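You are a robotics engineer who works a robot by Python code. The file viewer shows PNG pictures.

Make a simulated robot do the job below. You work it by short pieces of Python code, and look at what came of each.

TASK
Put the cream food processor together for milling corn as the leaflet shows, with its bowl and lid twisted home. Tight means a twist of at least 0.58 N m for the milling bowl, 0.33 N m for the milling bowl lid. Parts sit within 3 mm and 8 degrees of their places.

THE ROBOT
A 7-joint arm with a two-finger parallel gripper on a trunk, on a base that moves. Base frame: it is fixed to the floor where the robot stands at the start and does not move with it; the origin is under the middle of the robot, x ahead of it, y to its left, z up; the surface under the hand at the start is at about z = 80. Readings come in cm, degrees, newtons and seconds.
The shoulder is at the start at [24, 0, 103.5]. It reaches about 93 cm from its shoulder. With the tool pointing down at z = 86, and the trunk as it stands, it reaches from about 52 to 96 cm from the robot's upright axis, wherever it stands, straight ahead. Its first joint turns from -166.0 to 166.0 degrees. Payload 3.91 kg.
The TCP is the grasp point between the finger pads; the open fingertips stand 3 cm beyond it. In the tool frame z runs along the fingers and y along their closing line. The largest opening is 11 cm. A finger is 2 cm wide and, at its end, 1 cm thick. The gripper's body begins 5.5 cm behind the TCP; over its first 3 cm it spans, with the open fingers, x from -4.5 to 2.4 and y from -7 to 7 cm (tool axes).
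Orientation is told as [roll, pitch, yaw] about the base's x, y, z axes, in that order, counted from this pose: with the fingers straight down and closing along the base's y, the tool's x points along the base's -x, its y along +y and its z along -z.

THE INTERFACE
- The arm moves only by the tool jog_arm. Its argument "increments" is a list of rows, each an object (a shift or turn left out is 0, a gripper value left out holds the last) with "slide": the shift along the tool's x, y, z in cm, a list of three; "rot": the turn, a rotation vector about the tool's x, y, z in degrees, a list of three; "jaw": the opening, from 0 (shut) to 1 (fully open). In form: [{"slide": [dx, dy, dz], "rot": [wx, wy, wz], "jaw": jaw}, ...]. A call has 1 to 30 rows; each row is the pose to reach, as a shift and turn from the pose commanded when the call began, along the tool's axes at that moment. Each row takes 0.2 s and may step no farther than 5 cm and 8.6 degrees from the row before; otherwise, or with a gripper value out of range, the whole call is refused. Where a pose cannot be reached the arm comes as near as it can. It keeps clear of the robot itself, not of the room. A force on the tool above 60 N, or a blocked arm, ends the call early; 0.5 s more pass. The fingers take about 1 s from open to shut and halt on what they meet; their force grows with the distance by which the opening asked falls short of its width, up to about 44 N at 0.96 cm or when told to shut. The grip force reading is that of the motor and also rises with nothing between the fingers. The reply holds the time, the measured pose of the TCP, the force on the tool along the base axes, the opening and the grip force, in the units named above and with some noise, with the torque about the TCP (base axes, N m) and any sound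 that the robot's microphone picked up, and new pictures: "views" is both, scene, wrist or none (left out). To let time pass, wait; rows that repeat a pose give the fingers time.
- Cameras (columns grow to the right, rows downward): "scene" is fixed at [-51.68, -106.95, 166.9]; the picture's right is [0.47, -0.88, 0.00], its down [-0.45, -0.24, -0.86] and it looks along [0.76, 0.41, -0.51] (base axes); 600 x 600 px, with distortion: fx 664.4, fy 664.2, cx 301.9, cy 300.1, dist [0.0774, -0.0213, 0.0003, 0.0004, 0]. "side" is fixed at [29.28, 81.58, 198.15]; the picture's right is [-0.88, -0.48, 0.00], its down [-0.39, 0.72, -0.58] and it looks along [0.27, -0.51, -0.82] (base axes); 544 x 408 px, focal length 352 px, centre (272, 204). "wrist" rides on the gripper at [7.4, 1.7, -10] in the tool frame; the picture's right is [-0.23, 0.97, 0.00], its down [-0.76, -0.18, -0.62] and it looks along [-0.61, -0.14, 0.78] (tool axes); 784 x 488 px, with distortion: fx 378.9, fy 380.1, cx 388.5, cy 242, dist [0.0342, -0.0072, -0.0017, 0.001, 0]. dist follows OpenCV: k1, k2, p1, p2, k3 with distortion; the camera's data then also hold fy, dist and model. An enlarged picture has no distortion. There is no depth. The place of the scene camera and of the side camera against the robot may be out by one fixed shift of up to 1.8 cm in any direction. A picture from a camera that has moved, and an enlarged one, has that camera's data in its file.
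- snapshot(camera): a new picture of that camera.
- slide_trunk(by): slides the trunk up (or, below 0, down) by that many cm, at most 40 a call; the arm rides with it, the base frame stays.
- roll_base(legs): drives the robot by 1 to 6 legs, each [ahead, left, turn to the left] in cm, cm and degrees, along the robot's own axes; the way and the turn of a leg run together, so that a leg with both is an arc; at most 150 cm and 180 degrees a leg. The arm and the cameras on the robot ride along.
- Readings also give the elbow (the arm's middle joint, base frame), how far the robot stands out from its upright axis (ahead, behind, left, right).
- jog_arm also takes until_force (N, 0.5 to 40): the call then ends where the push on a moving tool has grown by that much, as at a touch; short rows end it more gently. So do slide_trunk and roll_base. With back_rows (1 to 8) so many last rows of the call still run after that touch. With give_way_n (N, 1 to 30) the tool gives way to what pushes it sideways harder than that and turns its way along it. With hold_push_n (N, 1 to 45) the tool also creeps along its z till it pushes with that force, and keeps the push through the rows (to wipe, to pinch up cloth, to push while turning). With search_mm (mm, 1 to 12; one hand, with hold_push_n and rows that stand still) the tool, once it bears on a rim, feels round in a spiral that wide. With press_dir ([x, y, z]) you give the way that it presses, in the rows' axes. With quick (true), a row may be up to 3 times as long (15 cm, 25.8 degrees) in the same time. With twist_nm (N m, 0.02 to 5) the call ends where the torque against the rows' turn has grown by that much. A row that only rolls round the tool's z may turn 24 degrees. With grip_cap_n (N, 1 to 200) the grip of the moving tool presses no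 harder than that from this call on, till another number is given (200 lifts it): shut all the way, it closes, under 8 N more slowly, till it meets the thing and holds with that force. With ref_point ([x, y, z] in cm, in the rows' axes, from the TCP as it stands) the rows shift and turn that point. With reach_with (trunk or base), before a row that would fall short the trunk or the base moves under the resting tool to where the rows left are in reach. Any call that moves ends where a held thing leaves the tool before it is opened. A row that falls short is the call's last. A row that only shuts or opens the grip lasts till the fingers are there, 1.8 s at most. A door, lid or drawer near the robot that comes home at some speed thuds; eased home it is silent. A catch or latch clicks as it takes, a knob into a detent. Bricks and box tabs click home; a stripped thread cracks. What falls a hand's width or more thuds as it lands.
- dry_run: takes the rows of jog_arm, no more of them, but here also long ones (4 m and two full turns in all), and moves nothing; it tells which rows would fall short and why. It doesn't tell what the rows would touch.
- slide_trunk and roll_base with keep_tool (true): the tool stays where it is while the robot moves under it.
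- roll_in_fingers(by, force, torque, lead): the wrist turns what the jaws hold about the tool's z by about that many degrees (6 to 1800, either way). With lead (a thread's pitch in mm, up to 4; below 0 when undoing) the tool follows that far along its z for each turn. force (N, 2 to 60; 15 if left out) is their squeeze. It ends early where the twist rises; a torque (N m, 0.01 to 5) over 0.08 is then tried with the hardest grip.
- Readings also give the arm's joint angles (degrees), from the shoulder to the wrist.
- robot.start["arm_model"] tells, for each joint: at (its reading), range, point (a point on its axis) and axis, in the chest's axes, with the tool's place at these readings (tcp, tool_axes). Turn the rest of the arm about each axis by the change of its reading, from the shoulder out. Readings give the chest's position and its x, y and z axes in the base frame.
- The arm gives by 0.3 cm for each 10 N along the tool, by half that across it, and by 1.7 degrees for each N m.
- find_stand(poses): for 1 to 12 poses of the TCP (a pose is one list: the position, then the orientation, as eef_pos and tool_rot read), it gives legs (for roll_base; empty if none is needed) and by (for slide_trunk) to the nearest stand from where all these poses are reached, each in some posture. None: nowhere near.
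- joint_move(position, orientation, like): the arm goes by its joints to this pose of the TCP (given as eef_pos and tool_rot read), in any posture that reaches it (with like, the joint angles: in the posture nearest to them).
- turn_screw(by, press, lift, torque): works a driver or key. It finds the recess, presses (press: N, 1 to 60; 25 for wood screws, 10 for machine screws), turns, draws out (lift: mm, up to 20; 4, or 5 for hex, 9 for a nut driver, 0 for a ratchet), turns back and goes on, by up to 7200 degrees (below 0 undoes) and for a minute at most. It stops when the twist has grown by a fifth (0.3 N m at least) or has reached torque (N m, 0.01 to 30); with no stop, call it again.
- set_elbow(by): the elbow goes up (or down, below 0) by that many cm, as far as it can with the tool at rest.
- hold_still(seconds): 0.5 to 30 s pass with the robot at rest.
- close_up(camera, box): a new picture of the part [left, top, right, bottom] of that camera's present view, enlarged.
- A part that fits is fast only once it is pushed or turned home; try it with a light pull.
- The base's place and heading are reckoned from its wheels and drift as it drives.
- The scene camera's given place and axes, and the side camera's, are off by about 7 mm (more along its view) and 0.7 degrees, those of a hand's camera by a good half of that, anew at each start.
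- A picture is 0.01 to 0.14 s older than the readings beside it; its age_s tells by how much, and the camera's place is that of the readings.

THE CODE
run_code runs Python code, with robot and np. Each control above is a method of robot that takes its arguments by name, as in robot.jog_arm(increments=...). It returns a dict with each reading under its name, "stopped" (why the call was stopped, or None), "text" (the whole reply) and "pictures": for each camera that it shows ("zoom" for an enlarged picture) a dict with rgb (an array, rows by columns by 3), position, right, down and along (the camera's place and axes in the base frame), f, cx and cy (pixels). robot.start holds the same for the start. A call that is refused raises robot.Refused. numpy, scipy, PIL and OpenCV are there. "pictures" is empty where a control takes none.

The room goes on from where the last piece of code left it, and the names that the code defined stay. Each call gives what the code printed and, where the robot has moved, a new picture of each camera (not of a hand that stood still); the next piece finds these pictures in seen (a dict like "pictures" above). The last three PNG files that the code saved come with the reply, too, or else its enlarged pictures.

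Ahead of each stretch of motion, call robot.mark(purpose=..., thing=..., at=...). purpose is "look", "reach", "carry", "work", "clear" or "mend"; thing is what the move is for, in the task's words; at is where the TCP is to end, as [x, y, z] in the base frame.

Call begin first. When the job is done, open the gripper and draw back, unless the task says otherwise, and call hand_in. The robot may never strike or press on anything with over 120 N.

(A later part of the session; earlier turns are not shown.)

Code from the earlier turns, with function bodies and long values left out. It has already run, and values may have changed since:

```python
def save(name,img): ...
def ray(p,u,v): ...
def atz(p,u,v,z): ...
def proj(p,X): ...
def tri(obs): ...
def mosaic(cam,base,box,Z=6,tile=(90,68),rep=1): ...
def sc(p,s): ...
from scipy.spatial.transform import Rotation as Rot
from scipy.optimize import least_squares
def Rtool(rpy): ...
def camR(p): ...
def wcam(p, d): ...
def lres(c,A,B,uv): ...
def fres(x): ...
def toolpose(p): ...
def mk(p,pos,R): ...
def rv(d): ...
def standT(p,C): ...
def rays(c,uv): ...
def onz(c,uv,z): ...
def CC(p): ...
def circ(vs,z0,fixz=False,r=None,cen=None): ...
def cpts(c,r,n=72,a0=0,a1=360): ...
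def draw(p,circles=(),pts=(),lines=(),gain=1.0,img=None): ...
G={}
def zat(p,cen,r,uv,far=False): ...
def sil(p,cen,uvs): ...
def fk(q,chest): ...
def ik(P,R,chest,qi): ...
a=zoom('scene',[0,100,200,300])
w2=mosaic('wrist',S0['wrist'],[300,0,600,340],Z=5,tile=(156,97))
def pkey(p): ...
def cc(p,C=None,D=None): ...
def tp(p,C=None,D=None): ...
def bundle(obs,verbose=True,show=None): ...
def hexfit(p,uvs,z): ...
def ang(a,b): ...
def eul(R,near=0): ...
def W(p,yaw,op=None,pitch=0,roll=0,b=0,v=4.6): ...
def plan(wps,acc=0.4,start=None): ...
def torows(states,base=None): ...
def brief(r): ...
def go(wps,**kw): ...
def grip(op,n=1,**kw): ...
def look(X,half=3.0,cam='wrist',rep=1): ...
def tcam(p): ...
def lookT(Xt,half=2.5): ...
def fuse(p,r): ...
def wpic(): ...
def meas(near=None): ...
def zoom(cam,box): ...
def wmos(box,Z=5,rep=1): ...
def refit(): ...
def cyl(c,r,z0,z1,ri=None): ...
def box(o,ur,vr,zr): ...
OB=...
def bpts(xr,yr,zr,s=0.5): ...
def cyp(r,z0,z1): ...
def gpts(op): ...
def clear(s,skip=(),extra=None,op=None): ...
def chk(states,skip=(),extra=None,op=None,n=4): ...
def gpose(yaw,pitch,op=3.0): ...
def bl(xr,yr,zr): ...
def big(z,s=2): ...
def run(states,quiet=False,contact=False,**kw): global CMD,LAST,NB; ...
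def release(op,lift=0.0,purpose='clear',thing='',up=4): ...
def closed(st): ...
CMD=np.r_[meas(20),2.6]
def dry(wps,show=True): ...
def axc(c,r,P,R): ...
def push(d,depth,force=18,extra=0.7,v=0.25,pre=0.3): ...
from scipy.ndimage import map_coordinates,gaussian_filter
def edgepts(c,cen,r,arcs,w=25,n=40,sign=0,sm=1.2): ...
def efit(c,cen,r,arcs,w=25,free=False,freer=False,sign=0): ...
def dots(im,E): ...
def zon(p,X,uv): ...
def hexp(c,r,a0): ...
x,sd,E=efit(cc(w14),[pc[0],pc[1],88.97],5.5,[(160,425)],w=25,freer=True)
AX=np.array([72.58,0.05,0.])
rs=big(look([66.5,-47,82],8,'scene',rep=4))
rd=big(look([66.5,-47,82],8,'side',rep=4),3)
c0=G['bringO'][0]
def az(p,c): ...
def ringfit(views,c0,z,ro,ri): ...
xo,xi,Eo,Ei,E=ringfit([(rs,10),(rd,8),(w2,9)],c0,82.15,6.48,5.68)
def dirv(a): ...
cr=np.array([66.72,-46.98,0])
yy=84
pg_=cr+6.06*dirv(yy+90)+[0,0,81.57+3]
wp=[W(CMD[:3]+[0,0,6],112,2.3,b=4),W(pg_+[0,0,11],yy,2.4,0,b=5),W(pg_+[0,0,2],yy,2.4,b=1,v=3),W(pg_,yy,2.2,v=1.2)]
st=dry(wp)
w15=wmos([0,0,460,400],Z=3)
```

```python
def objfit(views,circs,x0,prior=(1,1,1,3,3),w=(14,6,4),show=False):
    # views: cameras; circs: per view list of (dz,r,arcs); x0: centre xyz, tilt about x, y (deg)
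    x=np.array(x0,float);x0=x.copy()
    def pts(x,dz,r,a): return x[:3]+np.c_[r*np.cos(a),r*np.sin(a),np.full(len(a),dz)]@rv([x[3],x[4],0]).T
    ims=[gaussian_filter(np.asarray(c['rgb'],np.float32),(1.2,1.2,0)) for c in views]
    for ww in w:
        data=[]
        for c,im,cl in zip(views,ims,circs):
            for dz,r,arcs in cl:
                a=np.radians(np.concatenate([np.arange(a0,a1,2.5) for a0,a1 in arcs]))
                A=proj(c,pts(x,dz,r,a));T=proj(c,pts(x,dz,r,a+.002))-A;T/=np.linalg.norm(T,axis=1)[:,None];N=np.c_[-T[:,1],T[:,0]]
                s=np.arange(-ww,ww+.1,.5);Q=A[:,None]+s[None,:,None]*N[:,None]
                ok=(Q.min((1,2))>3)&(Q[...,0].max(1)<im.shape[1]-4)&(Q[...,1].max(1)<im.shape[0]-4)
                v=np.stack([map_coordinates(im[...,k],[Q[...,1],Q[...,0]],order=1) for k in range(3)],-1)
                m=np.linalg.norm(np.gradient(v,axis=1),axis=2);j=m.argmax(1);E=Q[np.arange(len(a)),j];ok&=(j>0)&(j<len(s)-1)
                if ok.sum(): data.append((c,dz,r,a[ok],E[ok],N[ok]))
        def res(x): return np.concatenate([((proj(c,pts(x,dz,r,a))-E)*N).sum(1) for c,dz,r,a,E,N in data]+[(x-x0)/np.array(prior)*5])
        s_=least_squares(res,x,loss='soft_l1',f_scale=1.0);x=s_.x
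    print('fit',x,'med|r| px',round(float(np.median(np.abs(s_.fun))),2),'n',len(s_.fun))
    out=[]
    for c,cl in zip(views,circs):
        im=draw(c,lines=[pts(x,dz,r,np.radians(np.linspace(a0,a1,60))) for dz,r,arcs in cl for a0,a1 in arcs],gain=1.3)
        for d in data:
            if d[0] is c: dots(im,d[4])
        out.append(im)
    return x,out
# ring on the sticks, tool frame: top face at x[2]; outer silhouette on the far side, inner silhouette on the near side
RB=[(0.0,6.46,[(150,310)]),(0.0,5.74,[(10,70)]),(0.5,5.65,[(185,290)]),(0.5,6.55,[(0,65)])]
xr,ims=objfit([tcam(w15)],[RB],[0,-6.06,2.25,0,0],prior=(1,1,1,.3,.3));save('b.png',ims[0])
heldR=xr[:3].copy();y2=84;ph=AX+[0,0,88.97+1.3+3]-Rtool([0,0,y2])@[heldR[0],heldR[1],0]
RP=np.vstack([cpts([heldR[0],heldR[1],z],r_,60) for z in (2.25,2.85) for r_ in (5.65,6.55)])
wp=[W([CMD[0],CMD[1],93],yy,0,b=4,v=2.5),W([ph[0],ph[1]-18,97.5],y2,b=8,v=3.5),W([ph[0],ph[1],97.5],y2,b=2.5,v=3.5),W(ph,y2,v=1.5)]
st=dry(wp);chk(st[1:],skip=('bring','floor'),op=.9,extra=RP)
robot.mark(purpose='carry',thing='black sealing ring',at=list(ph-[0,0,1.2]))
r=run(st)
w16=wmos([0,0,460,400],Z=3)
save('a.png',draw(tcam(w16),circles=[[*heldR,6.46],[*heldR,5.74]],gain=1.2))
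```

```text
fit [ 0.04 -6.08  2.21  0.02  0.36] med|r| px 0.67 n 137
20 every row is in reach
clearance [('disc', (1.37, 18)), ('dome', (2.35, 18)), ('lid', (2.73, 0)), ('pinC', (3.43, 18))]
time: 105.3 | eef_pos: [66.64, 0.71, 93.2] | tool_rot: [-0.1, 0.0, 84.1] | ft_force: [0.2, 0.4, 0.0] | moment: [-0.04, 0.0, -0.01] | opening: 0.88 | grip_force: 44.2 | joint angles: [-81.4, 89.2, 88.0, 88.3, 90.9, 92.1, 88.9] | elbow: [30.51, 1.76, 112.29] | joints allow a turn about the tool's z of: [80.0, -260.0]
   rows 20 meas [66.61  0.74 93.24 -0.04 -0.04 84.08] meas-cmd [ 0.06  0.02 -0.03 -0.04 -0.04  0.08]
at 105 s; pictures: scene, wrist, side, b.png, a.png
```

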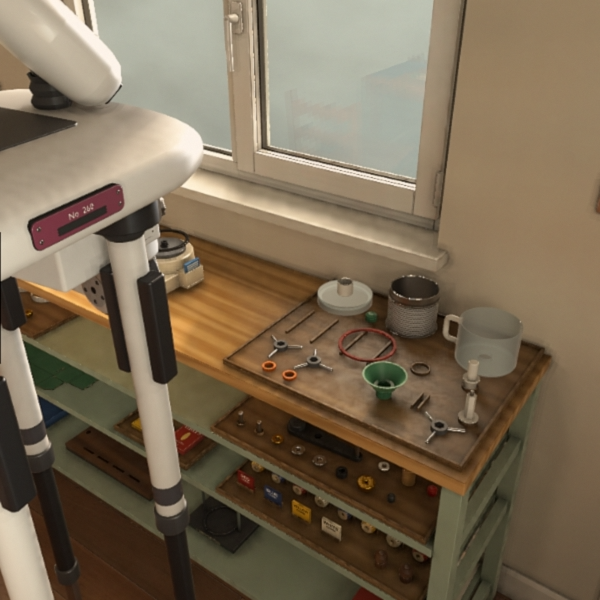

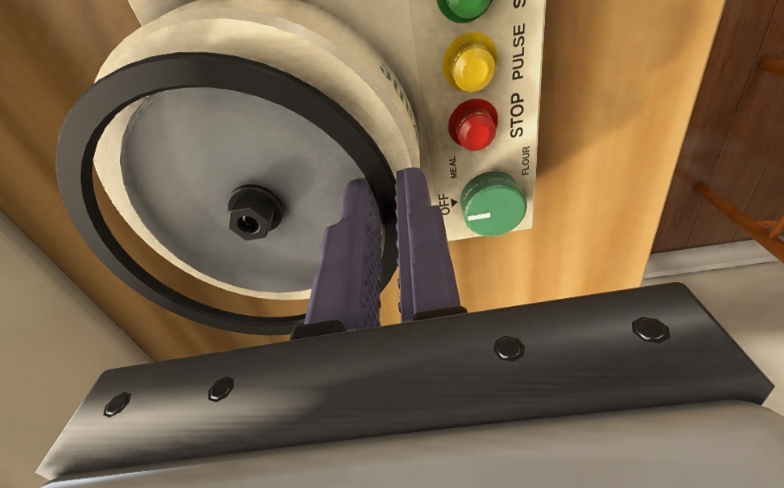

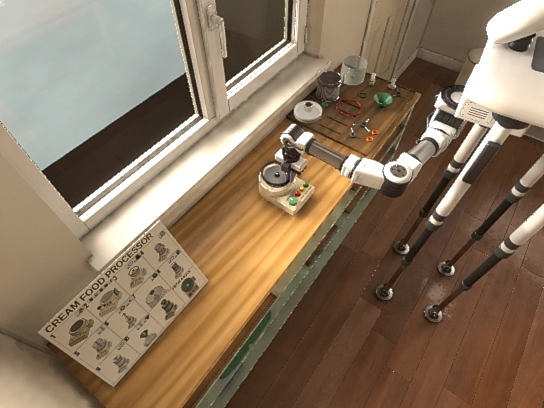

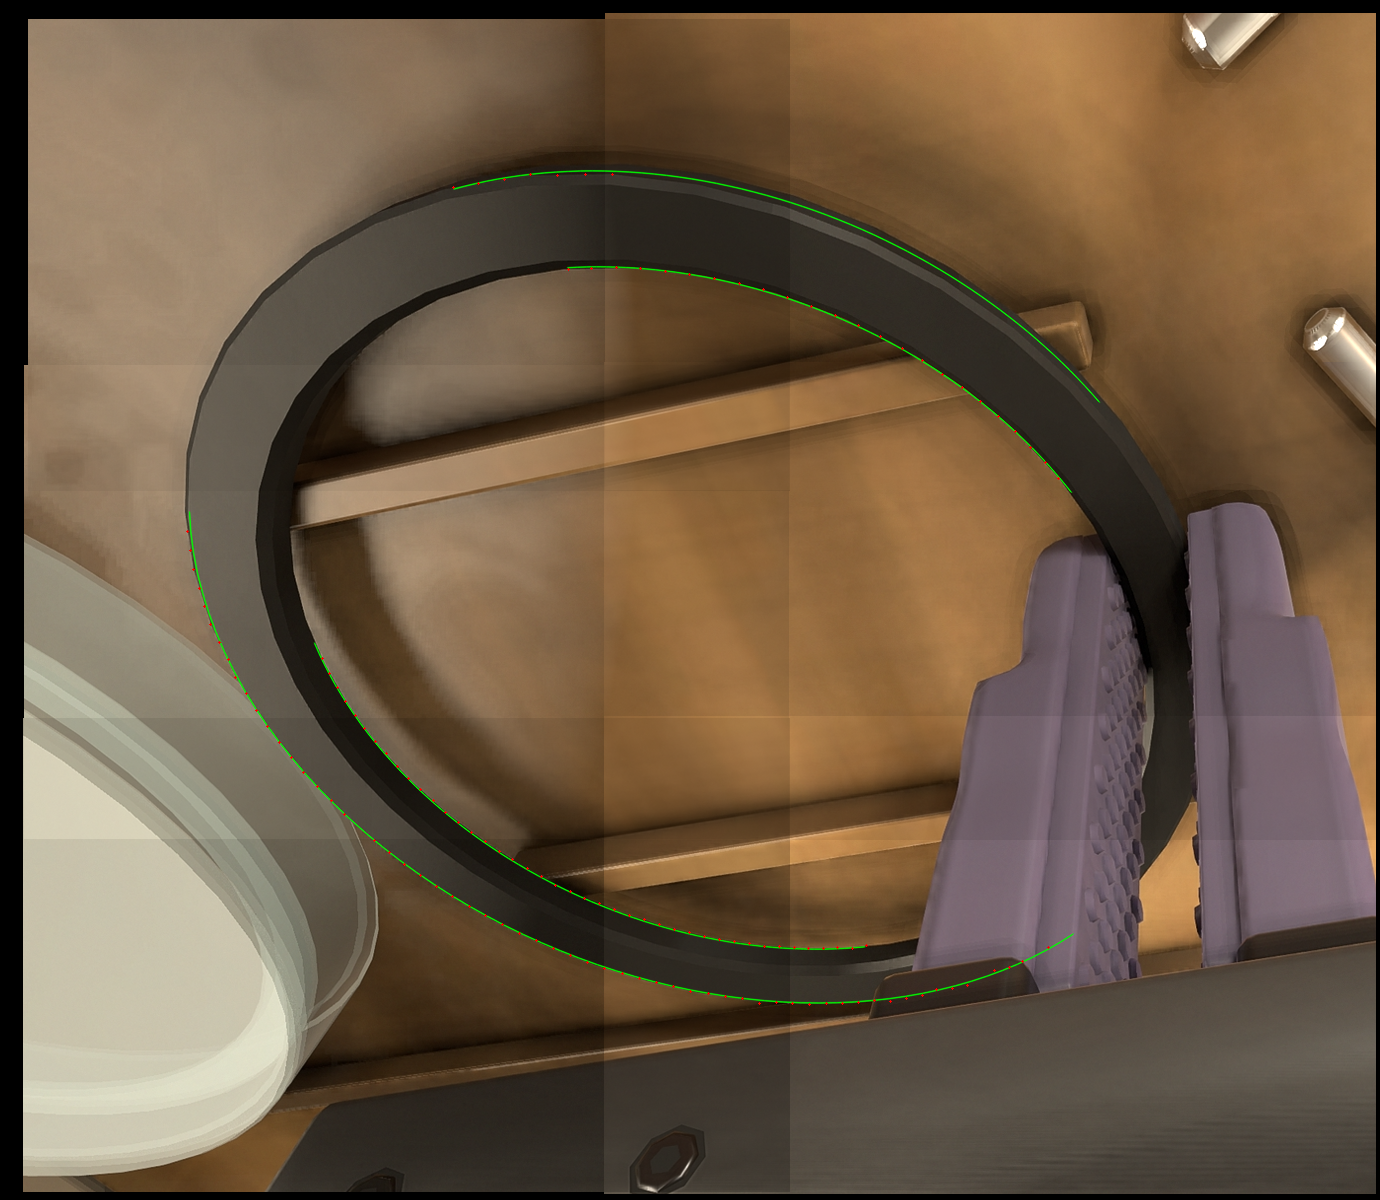

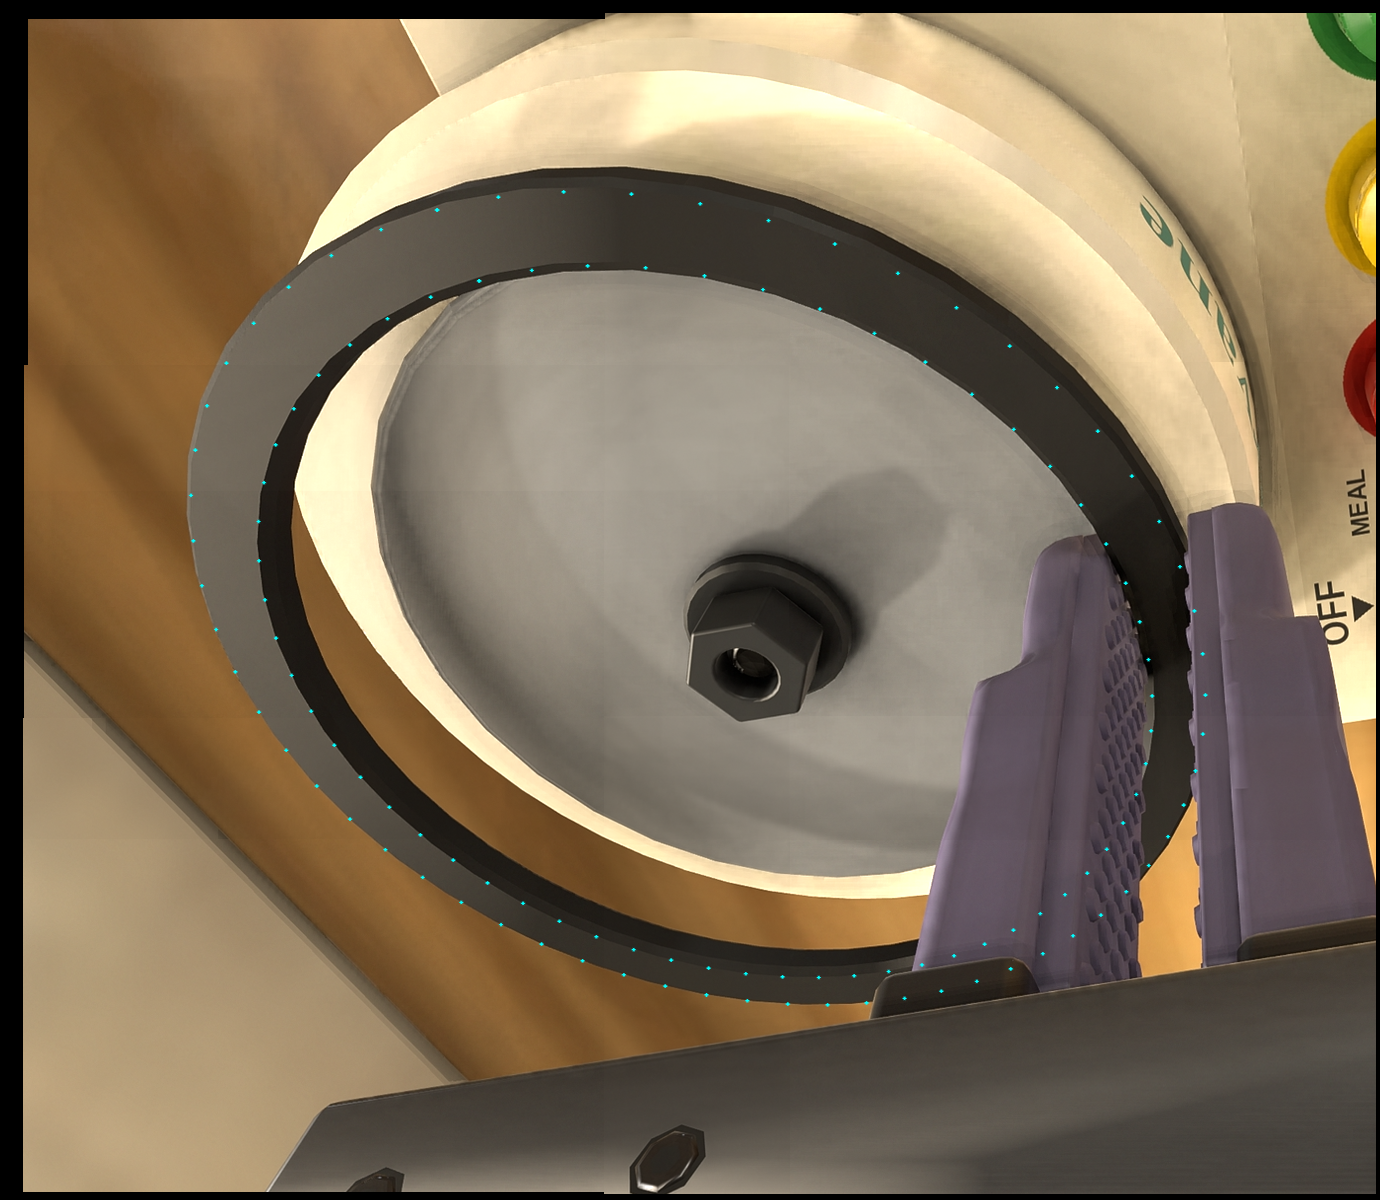

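```python
RB=[(0.03,6.5,[(150,300)]),(0.03,5.70,[(10,70)]),(0.5,5.65,[(185,290)]),(0.5,6.57,[(0,65)])]
xr,ims=objfit([tcam(w16)],[RB],[0.04,-6.08,2.21,0,0],prior=(1,1,1,1,1))
P,R=tp(w16);ct_=R.T@(AX+[0,0,88.97]-P);print('disc expected',ct_)
xd,ims2=objfit([tcam(w16)],[[(0.05,5.54,[(175,300)]),(0.97,7.07,[(-20,70)])]],[*ct_,0,0],prior=(1,1,.3,.2,.2))
print('coupling top',hexfit(tcam(w16),[(756,623),(817,647),(804,705),(741,721),(688,689),(692,634)],xd[2]-1.45))
sd_=big(look(AX+[0,0,90],8,'side',rep=4),2);ss_=big(look(AX+[0,0,90],5,'scene',rep=4),2)
cw=P+R@xr[:3];print('ring world',cw)
Ls=[cpts(cw,6.5),cpts(cw-[0,0,.03],5.7),cpts(AX+[0,0,88.92],5.54)]
save('a.png',ims2[0]);save('b.png',draw(sd_,circles=[[*cw,6.5],[*cw,5.7],[*AX[:2],88.92,5.54]])[150:700,250:850].repeat(2,0).repeat(2,1));save('c.png',draw(ss_,circles=[[*cw,6.5],[*cw,5.7],[*AX[:2],88.92,5.54]])[350:900,350:1050].repeat(2,0).repeat(2,1))
```

```text
fit [ 0.05 -6.03  2.18 -0.06  0.29] med|r| px 0.48 n 150
disc expected [ 0.07 -6.01  4.27]
fit [ 0.04 -6.03  4.28  0.01  0.  ] med|r| px 0.48 n 91
coupling top (array([ 0.1 , -5.93]), 27.4, 0.94)
ring world [72.6   0.07 91.06]
at 105 s; pictures: a.png, b.png, c.png
```

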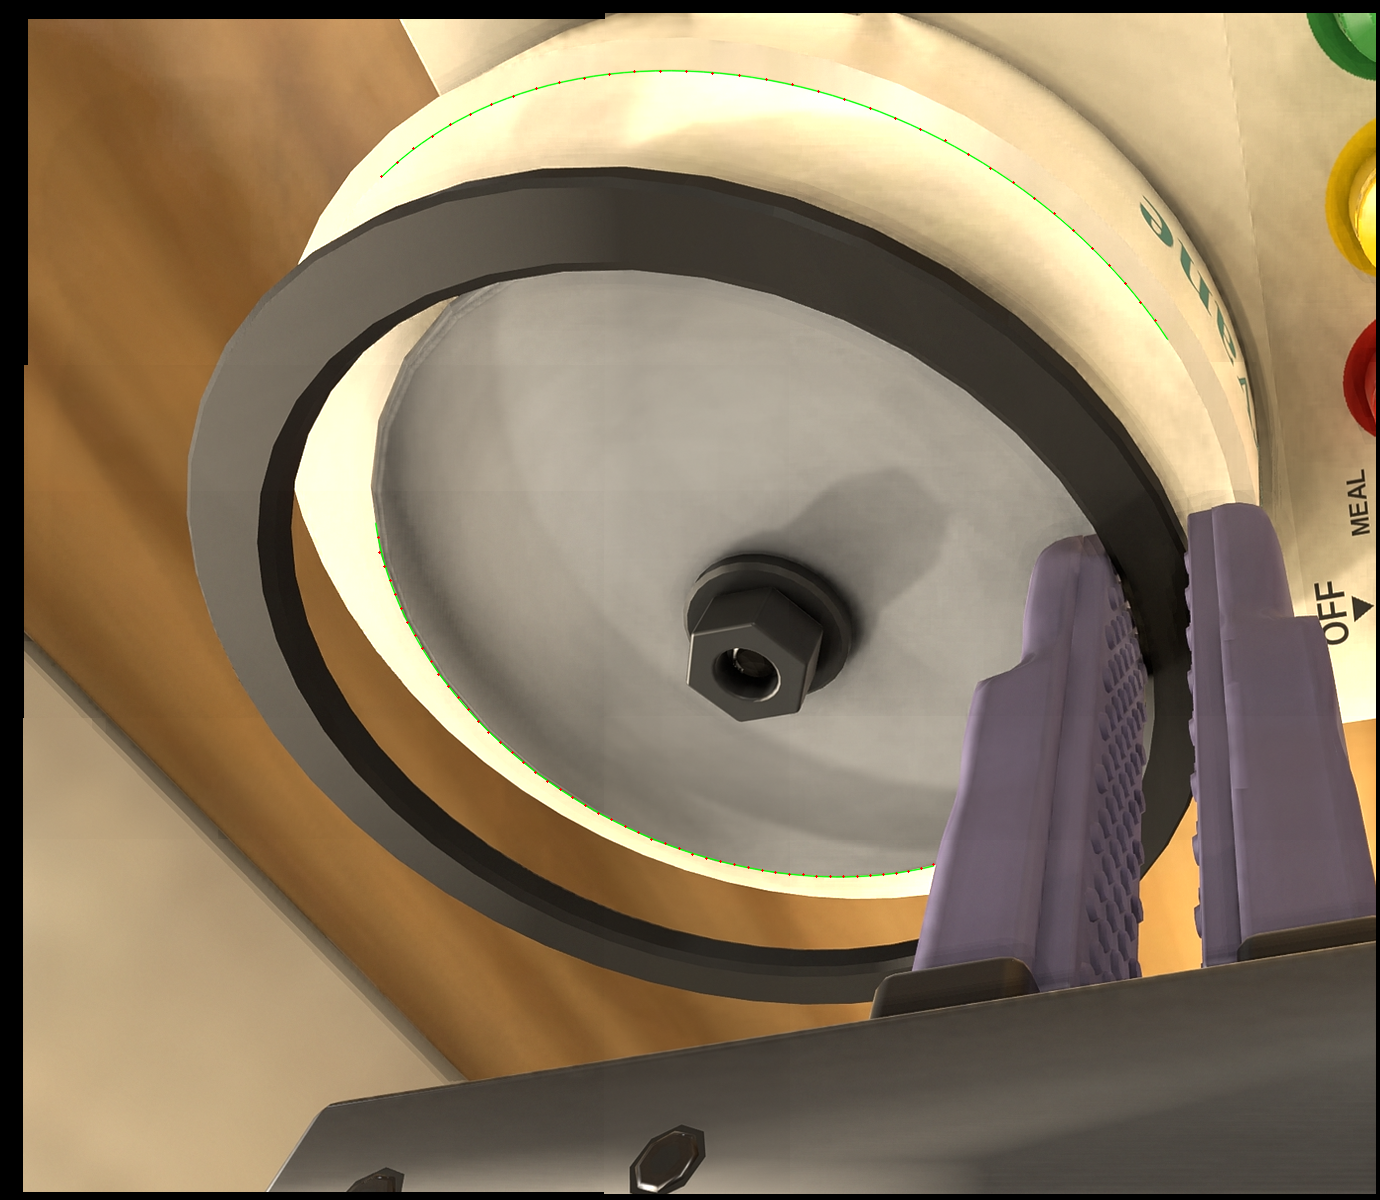

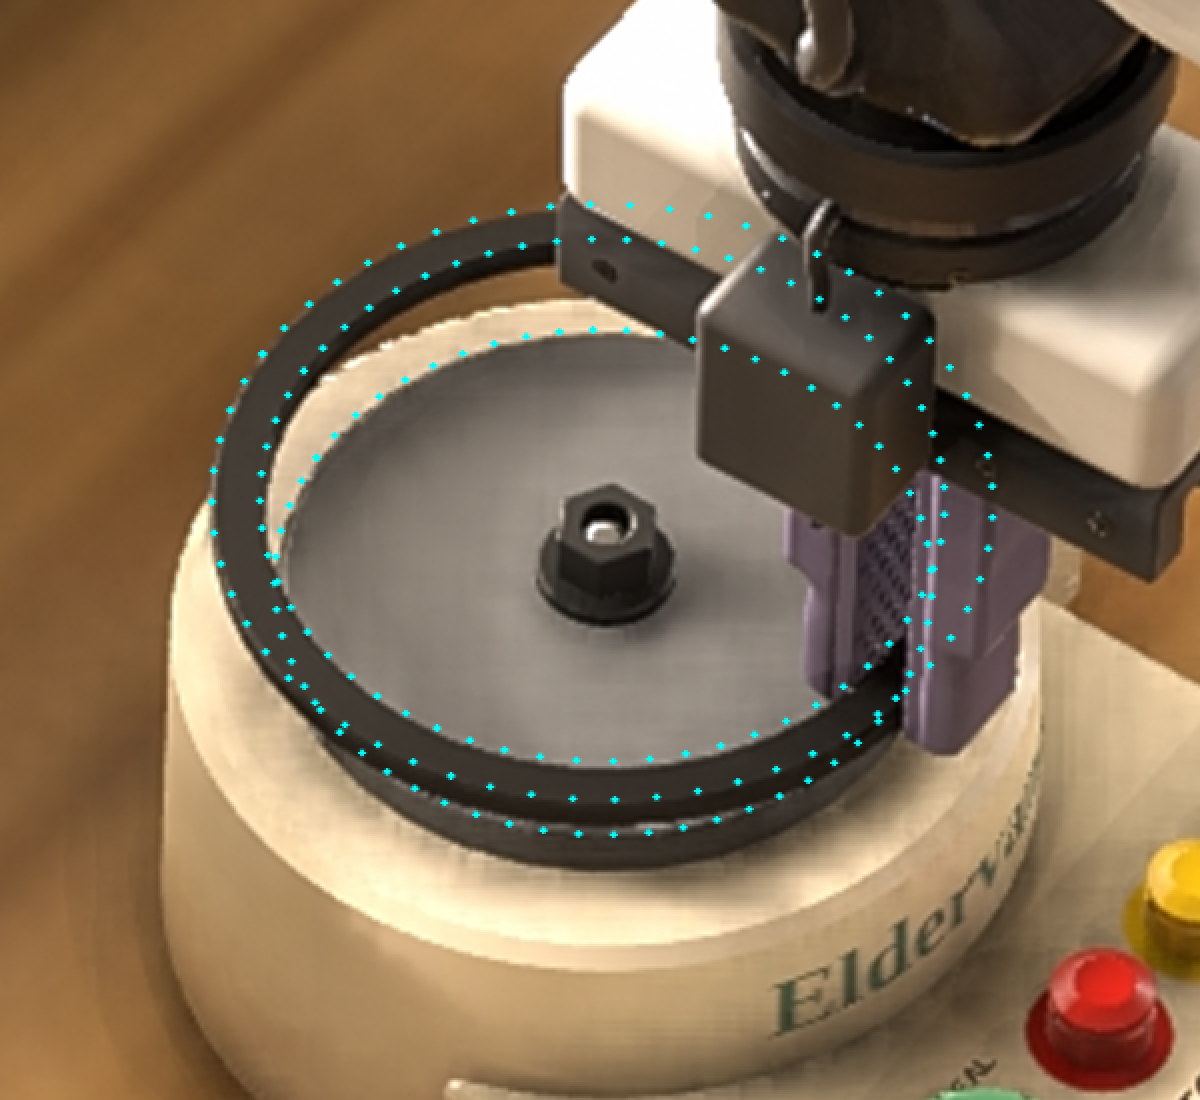

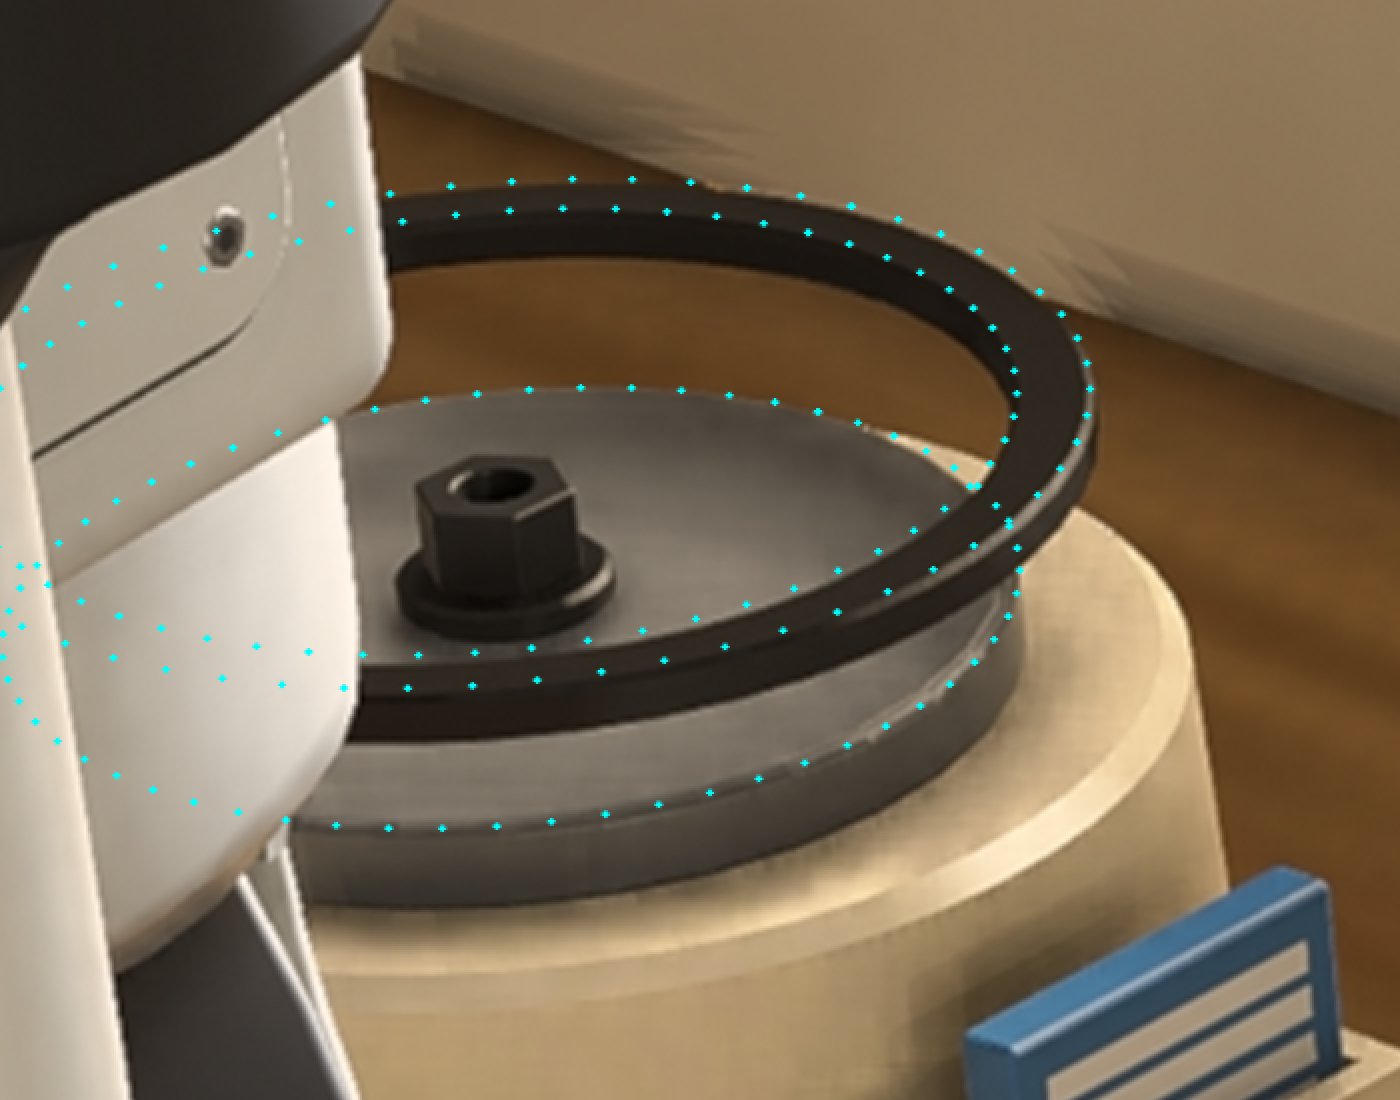

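```python
hb=np.array([0.05,-6.06,2.85]);Rc=Rtool(CMD[3:6]);tgt=CMD[:3]+Rc@xd[:3]
e=CMD[3:6]+[2,0,0];Rn=Rtool(e);p=tgt-Rn@hb;p[2]=tgt[2]+0.08-(Rn@[0,-1.9,3])[2];print(p,CMD,'ring centre bottom',p+Rn@hb-tgt)
r=run(plan([W(p+[0,0,.6],e[2],roll=e[0],pitch=e[1],v=.4,b=.2),W(p,e[2],roll=e[0],pitch=e[1],v=0.2)]),until_force=3,contact=True)
sd_=big(look(AX+[0,0,89],8,'side',rep=3),2);ss_=big(look(AX+[0,0,89],5,'scene',rep=3),2)
save('b.png',draw(sd_)[150:700,250:850].repeat(2,0).repeat(2,1));save('c.png',draw(ss_)[350:900,350:1050].repeat(2,0).repeat(2,1))
```

```text
[66.64  0.73 92.12] [66.56  0.73 93.26 -0.01 -0.01 84.03  0.  ] ring centre bottom [0.   0.   0.09]
time: 106.6 | eef_pos: [66.7, 0.74, 92.07] | tool_rot: [1.9, 0.0, 84.0] | ft_force: [0.2, 0.3, -0.6] | moment: [0.0, -0.01, -0.01] | opening: 0.87 | grip_force: 43.7 | joint angles: [-80.2, 88.9, 89.2, 86.9, 91.1, 92.6, 89.2] | elbow: [31.18, 1.5, 112.34] | joints allow a turn about the tool's z of: [80.0, -260.0]
   rows 5 meas [66.69  0.75 92.09  1.82 -0.02 84.03] meas-cmd [ 0.05  0.02 -0.04 -0.16 -0.01  0.  ]
at 107 s; pictures: scene, wrist, side, b.png, c.png
```

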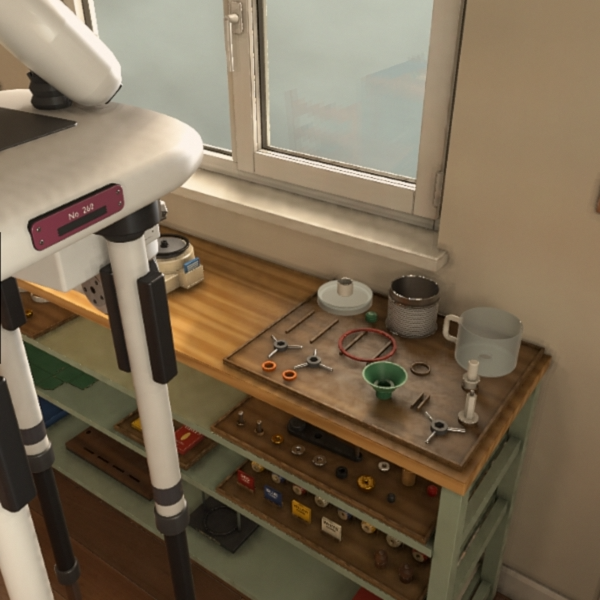

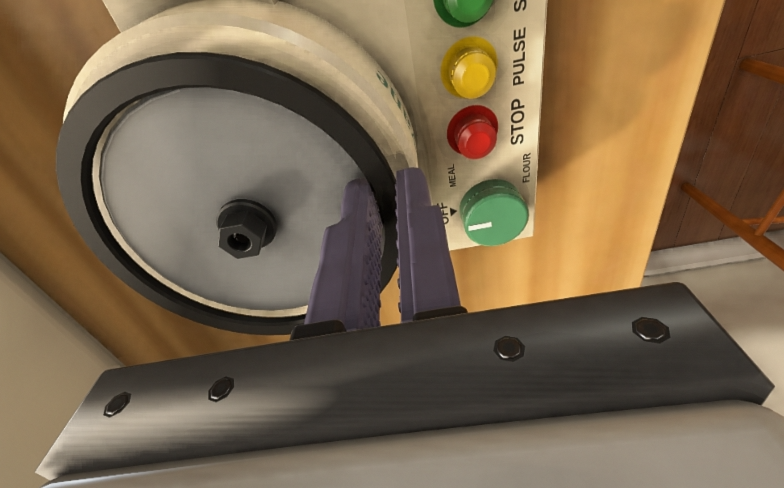

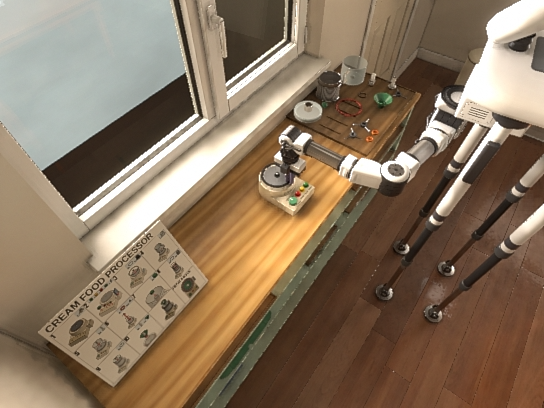

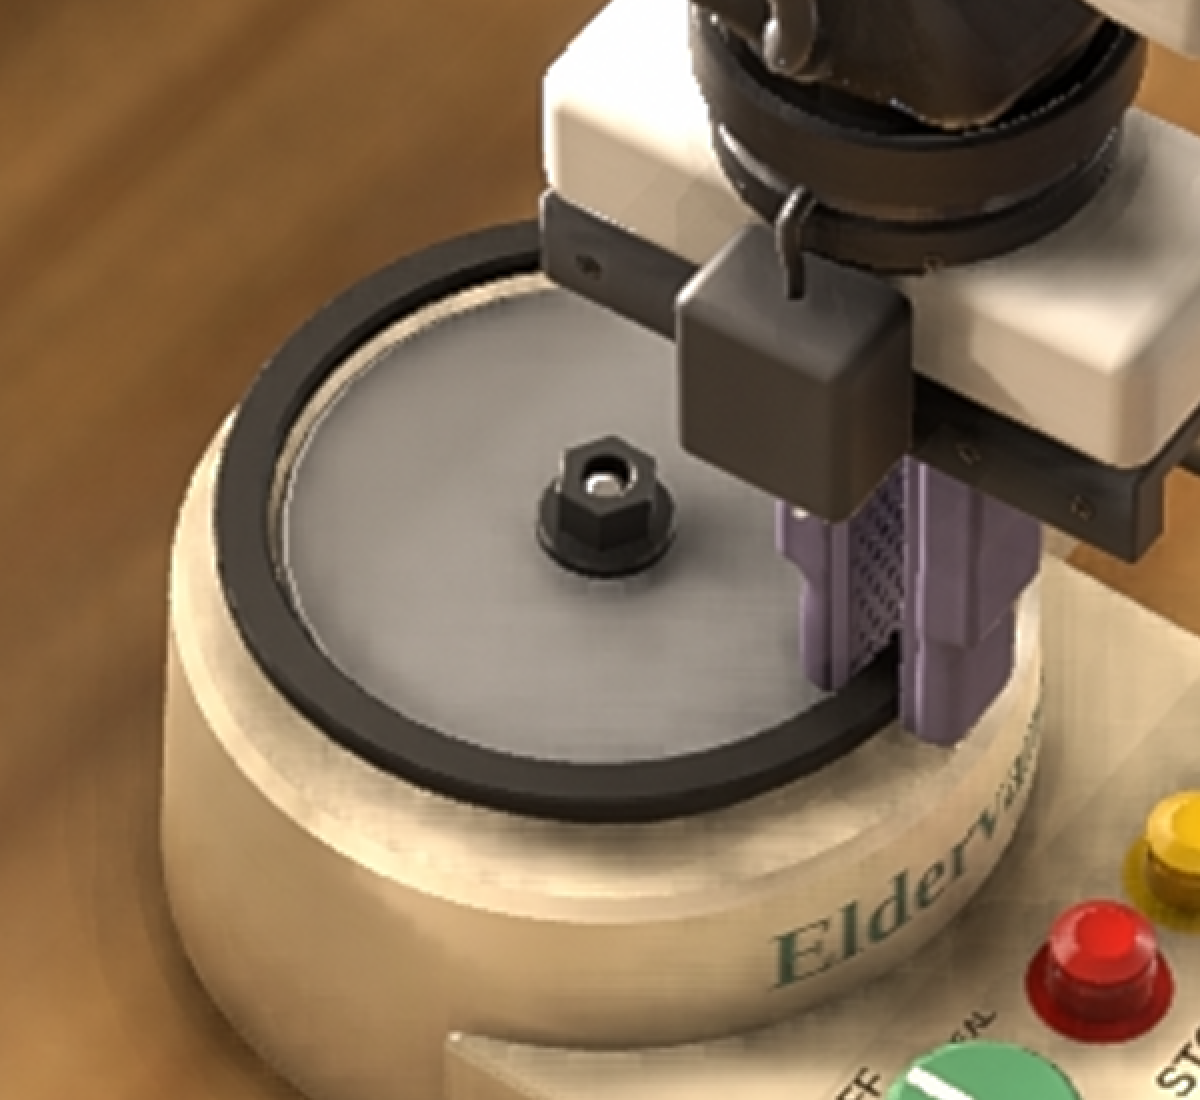

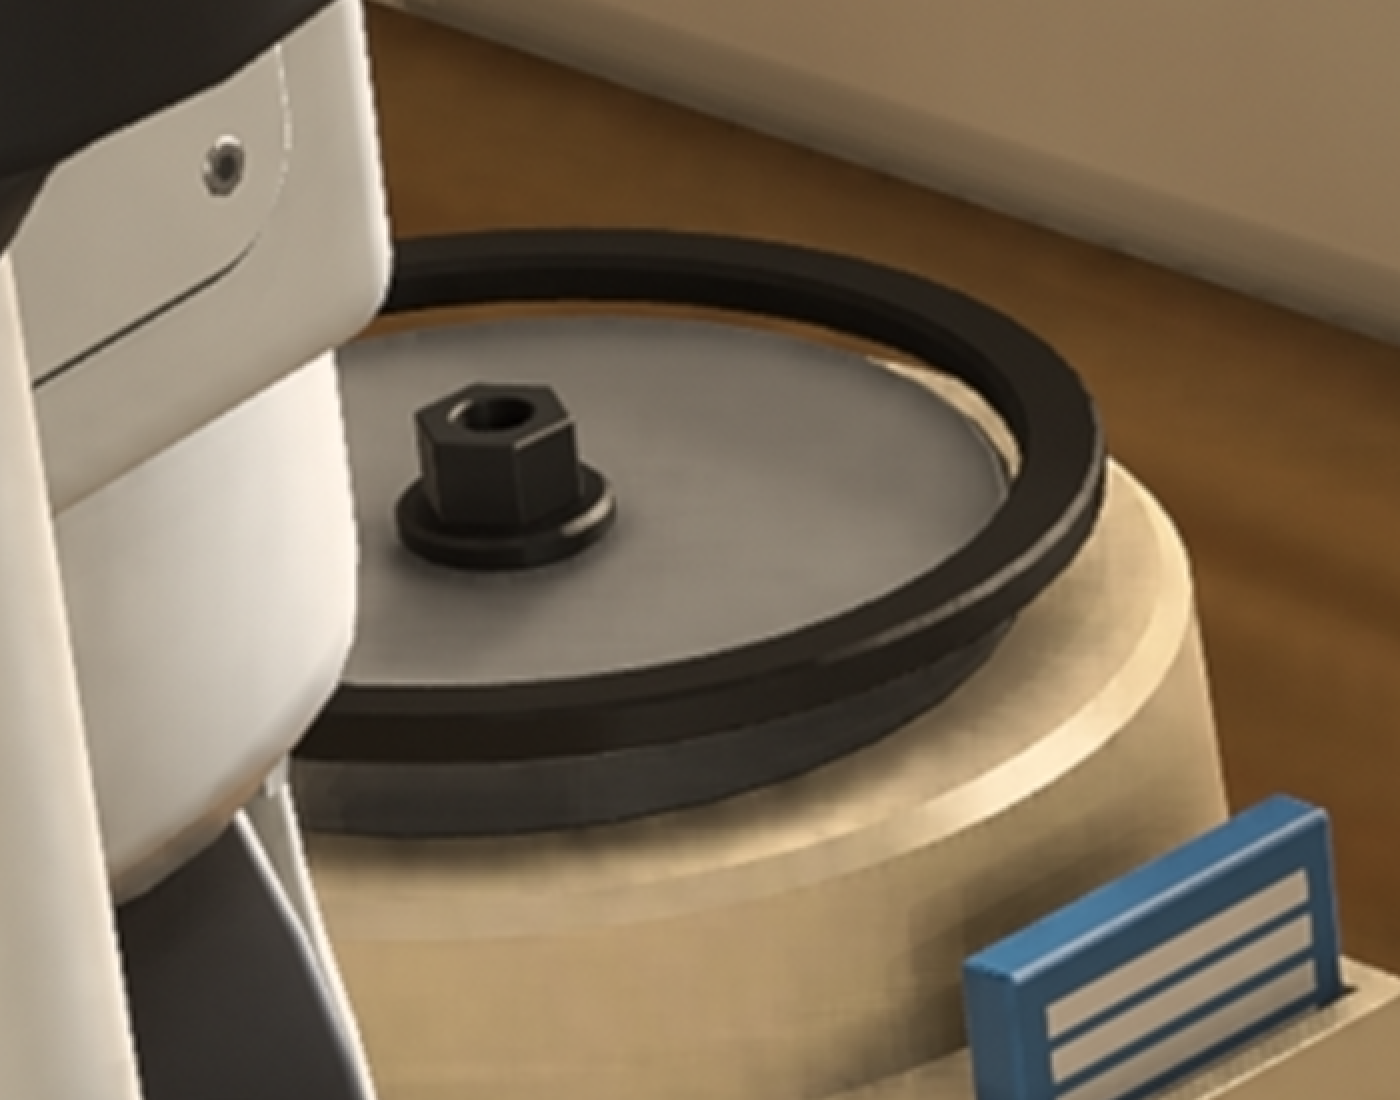

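```python
P,R=tp(wpic())
# ring and disc in world from the two fixed cameras
cw=P+R@[0.05,-6.06,2.25];tl=np.degrees(Rot.from_matrix(R@Rtool([0,0,CMD[5]]).T).as_rotvec());print(cw,tl)
a1=az(sd_,cw);a2=az(ss_,cw)
def fitr(ro,ri):
    return objfit([cc(sd_),cc(ss_)],[[(-.05,ro,[(a1-170,a1-95)]),(-.05,ri,[(a1-75,a1+30)]),(-.55,ro,[(a1-70,a1+35)]),(-.55,ri,[(a1-160,a1-110)])],[(-.05,ro,[(a2+100,a2+175)]),(-.05,ri,[(a2-5,a2+70)]),(-.55,ri,[(a2+110,a2+175)])]],[*cw,tl[0],tl[1]],prior=(1,1,1,.5,.5),w=(8,5,4))
for ro,ri in [(6.55,5.68),(6.6,5.7),(6.6,5.75)]: x,ims=fitr(ro,ri)
xd2,ims2=objfit([cc(sd_),cc(ss_)],[[(-.05,5.54,[(a1-165,a1-95)]),(-.97,7.07,[(a1-70,a1+50)])],[(-.05,5.54,[(a2+110,a2+190)]),(-.97,5.56,[(a2-10,a2+45)]),(-.97,7.07,[(a2-10,a2+110)])]],[*AX[:2],88.97,0,0],prior=(1,1,1,.1,.1),w=(7,4,3))
print('ring-disc',x[:3]-xd2[:3])
```

```text
[72.64  0.07 89.64] [0.21 1.81 0.  ]
fit [72.56  0.07 89.75  0.14  1.67] med|r| px 0.51 n 220
fit [72.51  0.06 89.78  0.25  1.88] med|r| px 0.52 n 221
fit [72.49  0.05 89.81  0.24  2.09] med|r| px 0.49 n 221
fit [72.53  0.06 88.95  0.03 -0.22] med|r| px 0.37 n 164
ring-disc [-0.04 -0.01  0.85]
at 107 s; pictures: none, as the robot has not moved
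```

```python
r=release(1.9,0,thing='black sealing ring');print(brief(r))
sd_=big(look(AX+[0,0,89],8,'side',rep=2),2);ss_=big(look(AX+[0,0,89],5,'scene',rep=2),2)
save('b.png',np.hstack([draw(sd_)[150:700,250:850],draw(ss_)[350:900,450:1050]]))
bs2=big(look([72.6,-84.5,85.5],9,'scene',rep=4),2);bd2=big(look([72.6,-84.5,85.5],9,'side',rep=4),3)
save('a.png',bs2['rgb']*1.4);save('c.png',bd2['rgb'][200:1000,400:1250]*1.4)
```

```text
time: 107.6 | eef_pos: [66.69, 0.74, 92.07] | tool_rot: [1.9, 0.0, 84.0] | ft_force: [-0.1, 0.0, -0.7] | mean force: [-0.01, -0.27, 0.04] | moment: [0.01, 0.0, 0.04] | opening: 1.86 | grip_force: 0.1 | joint angles: [-80.2, 88.9, 89.2, 86.9, 91.1, 92.6, 89.2] | elbow: [31.18, 1.5, 112.34] | joints allow a turn about the tool's z of: [80.0, -260.0]
at 108 s; pictures: scene, wrist, side, b.png, a.png, c.png
```

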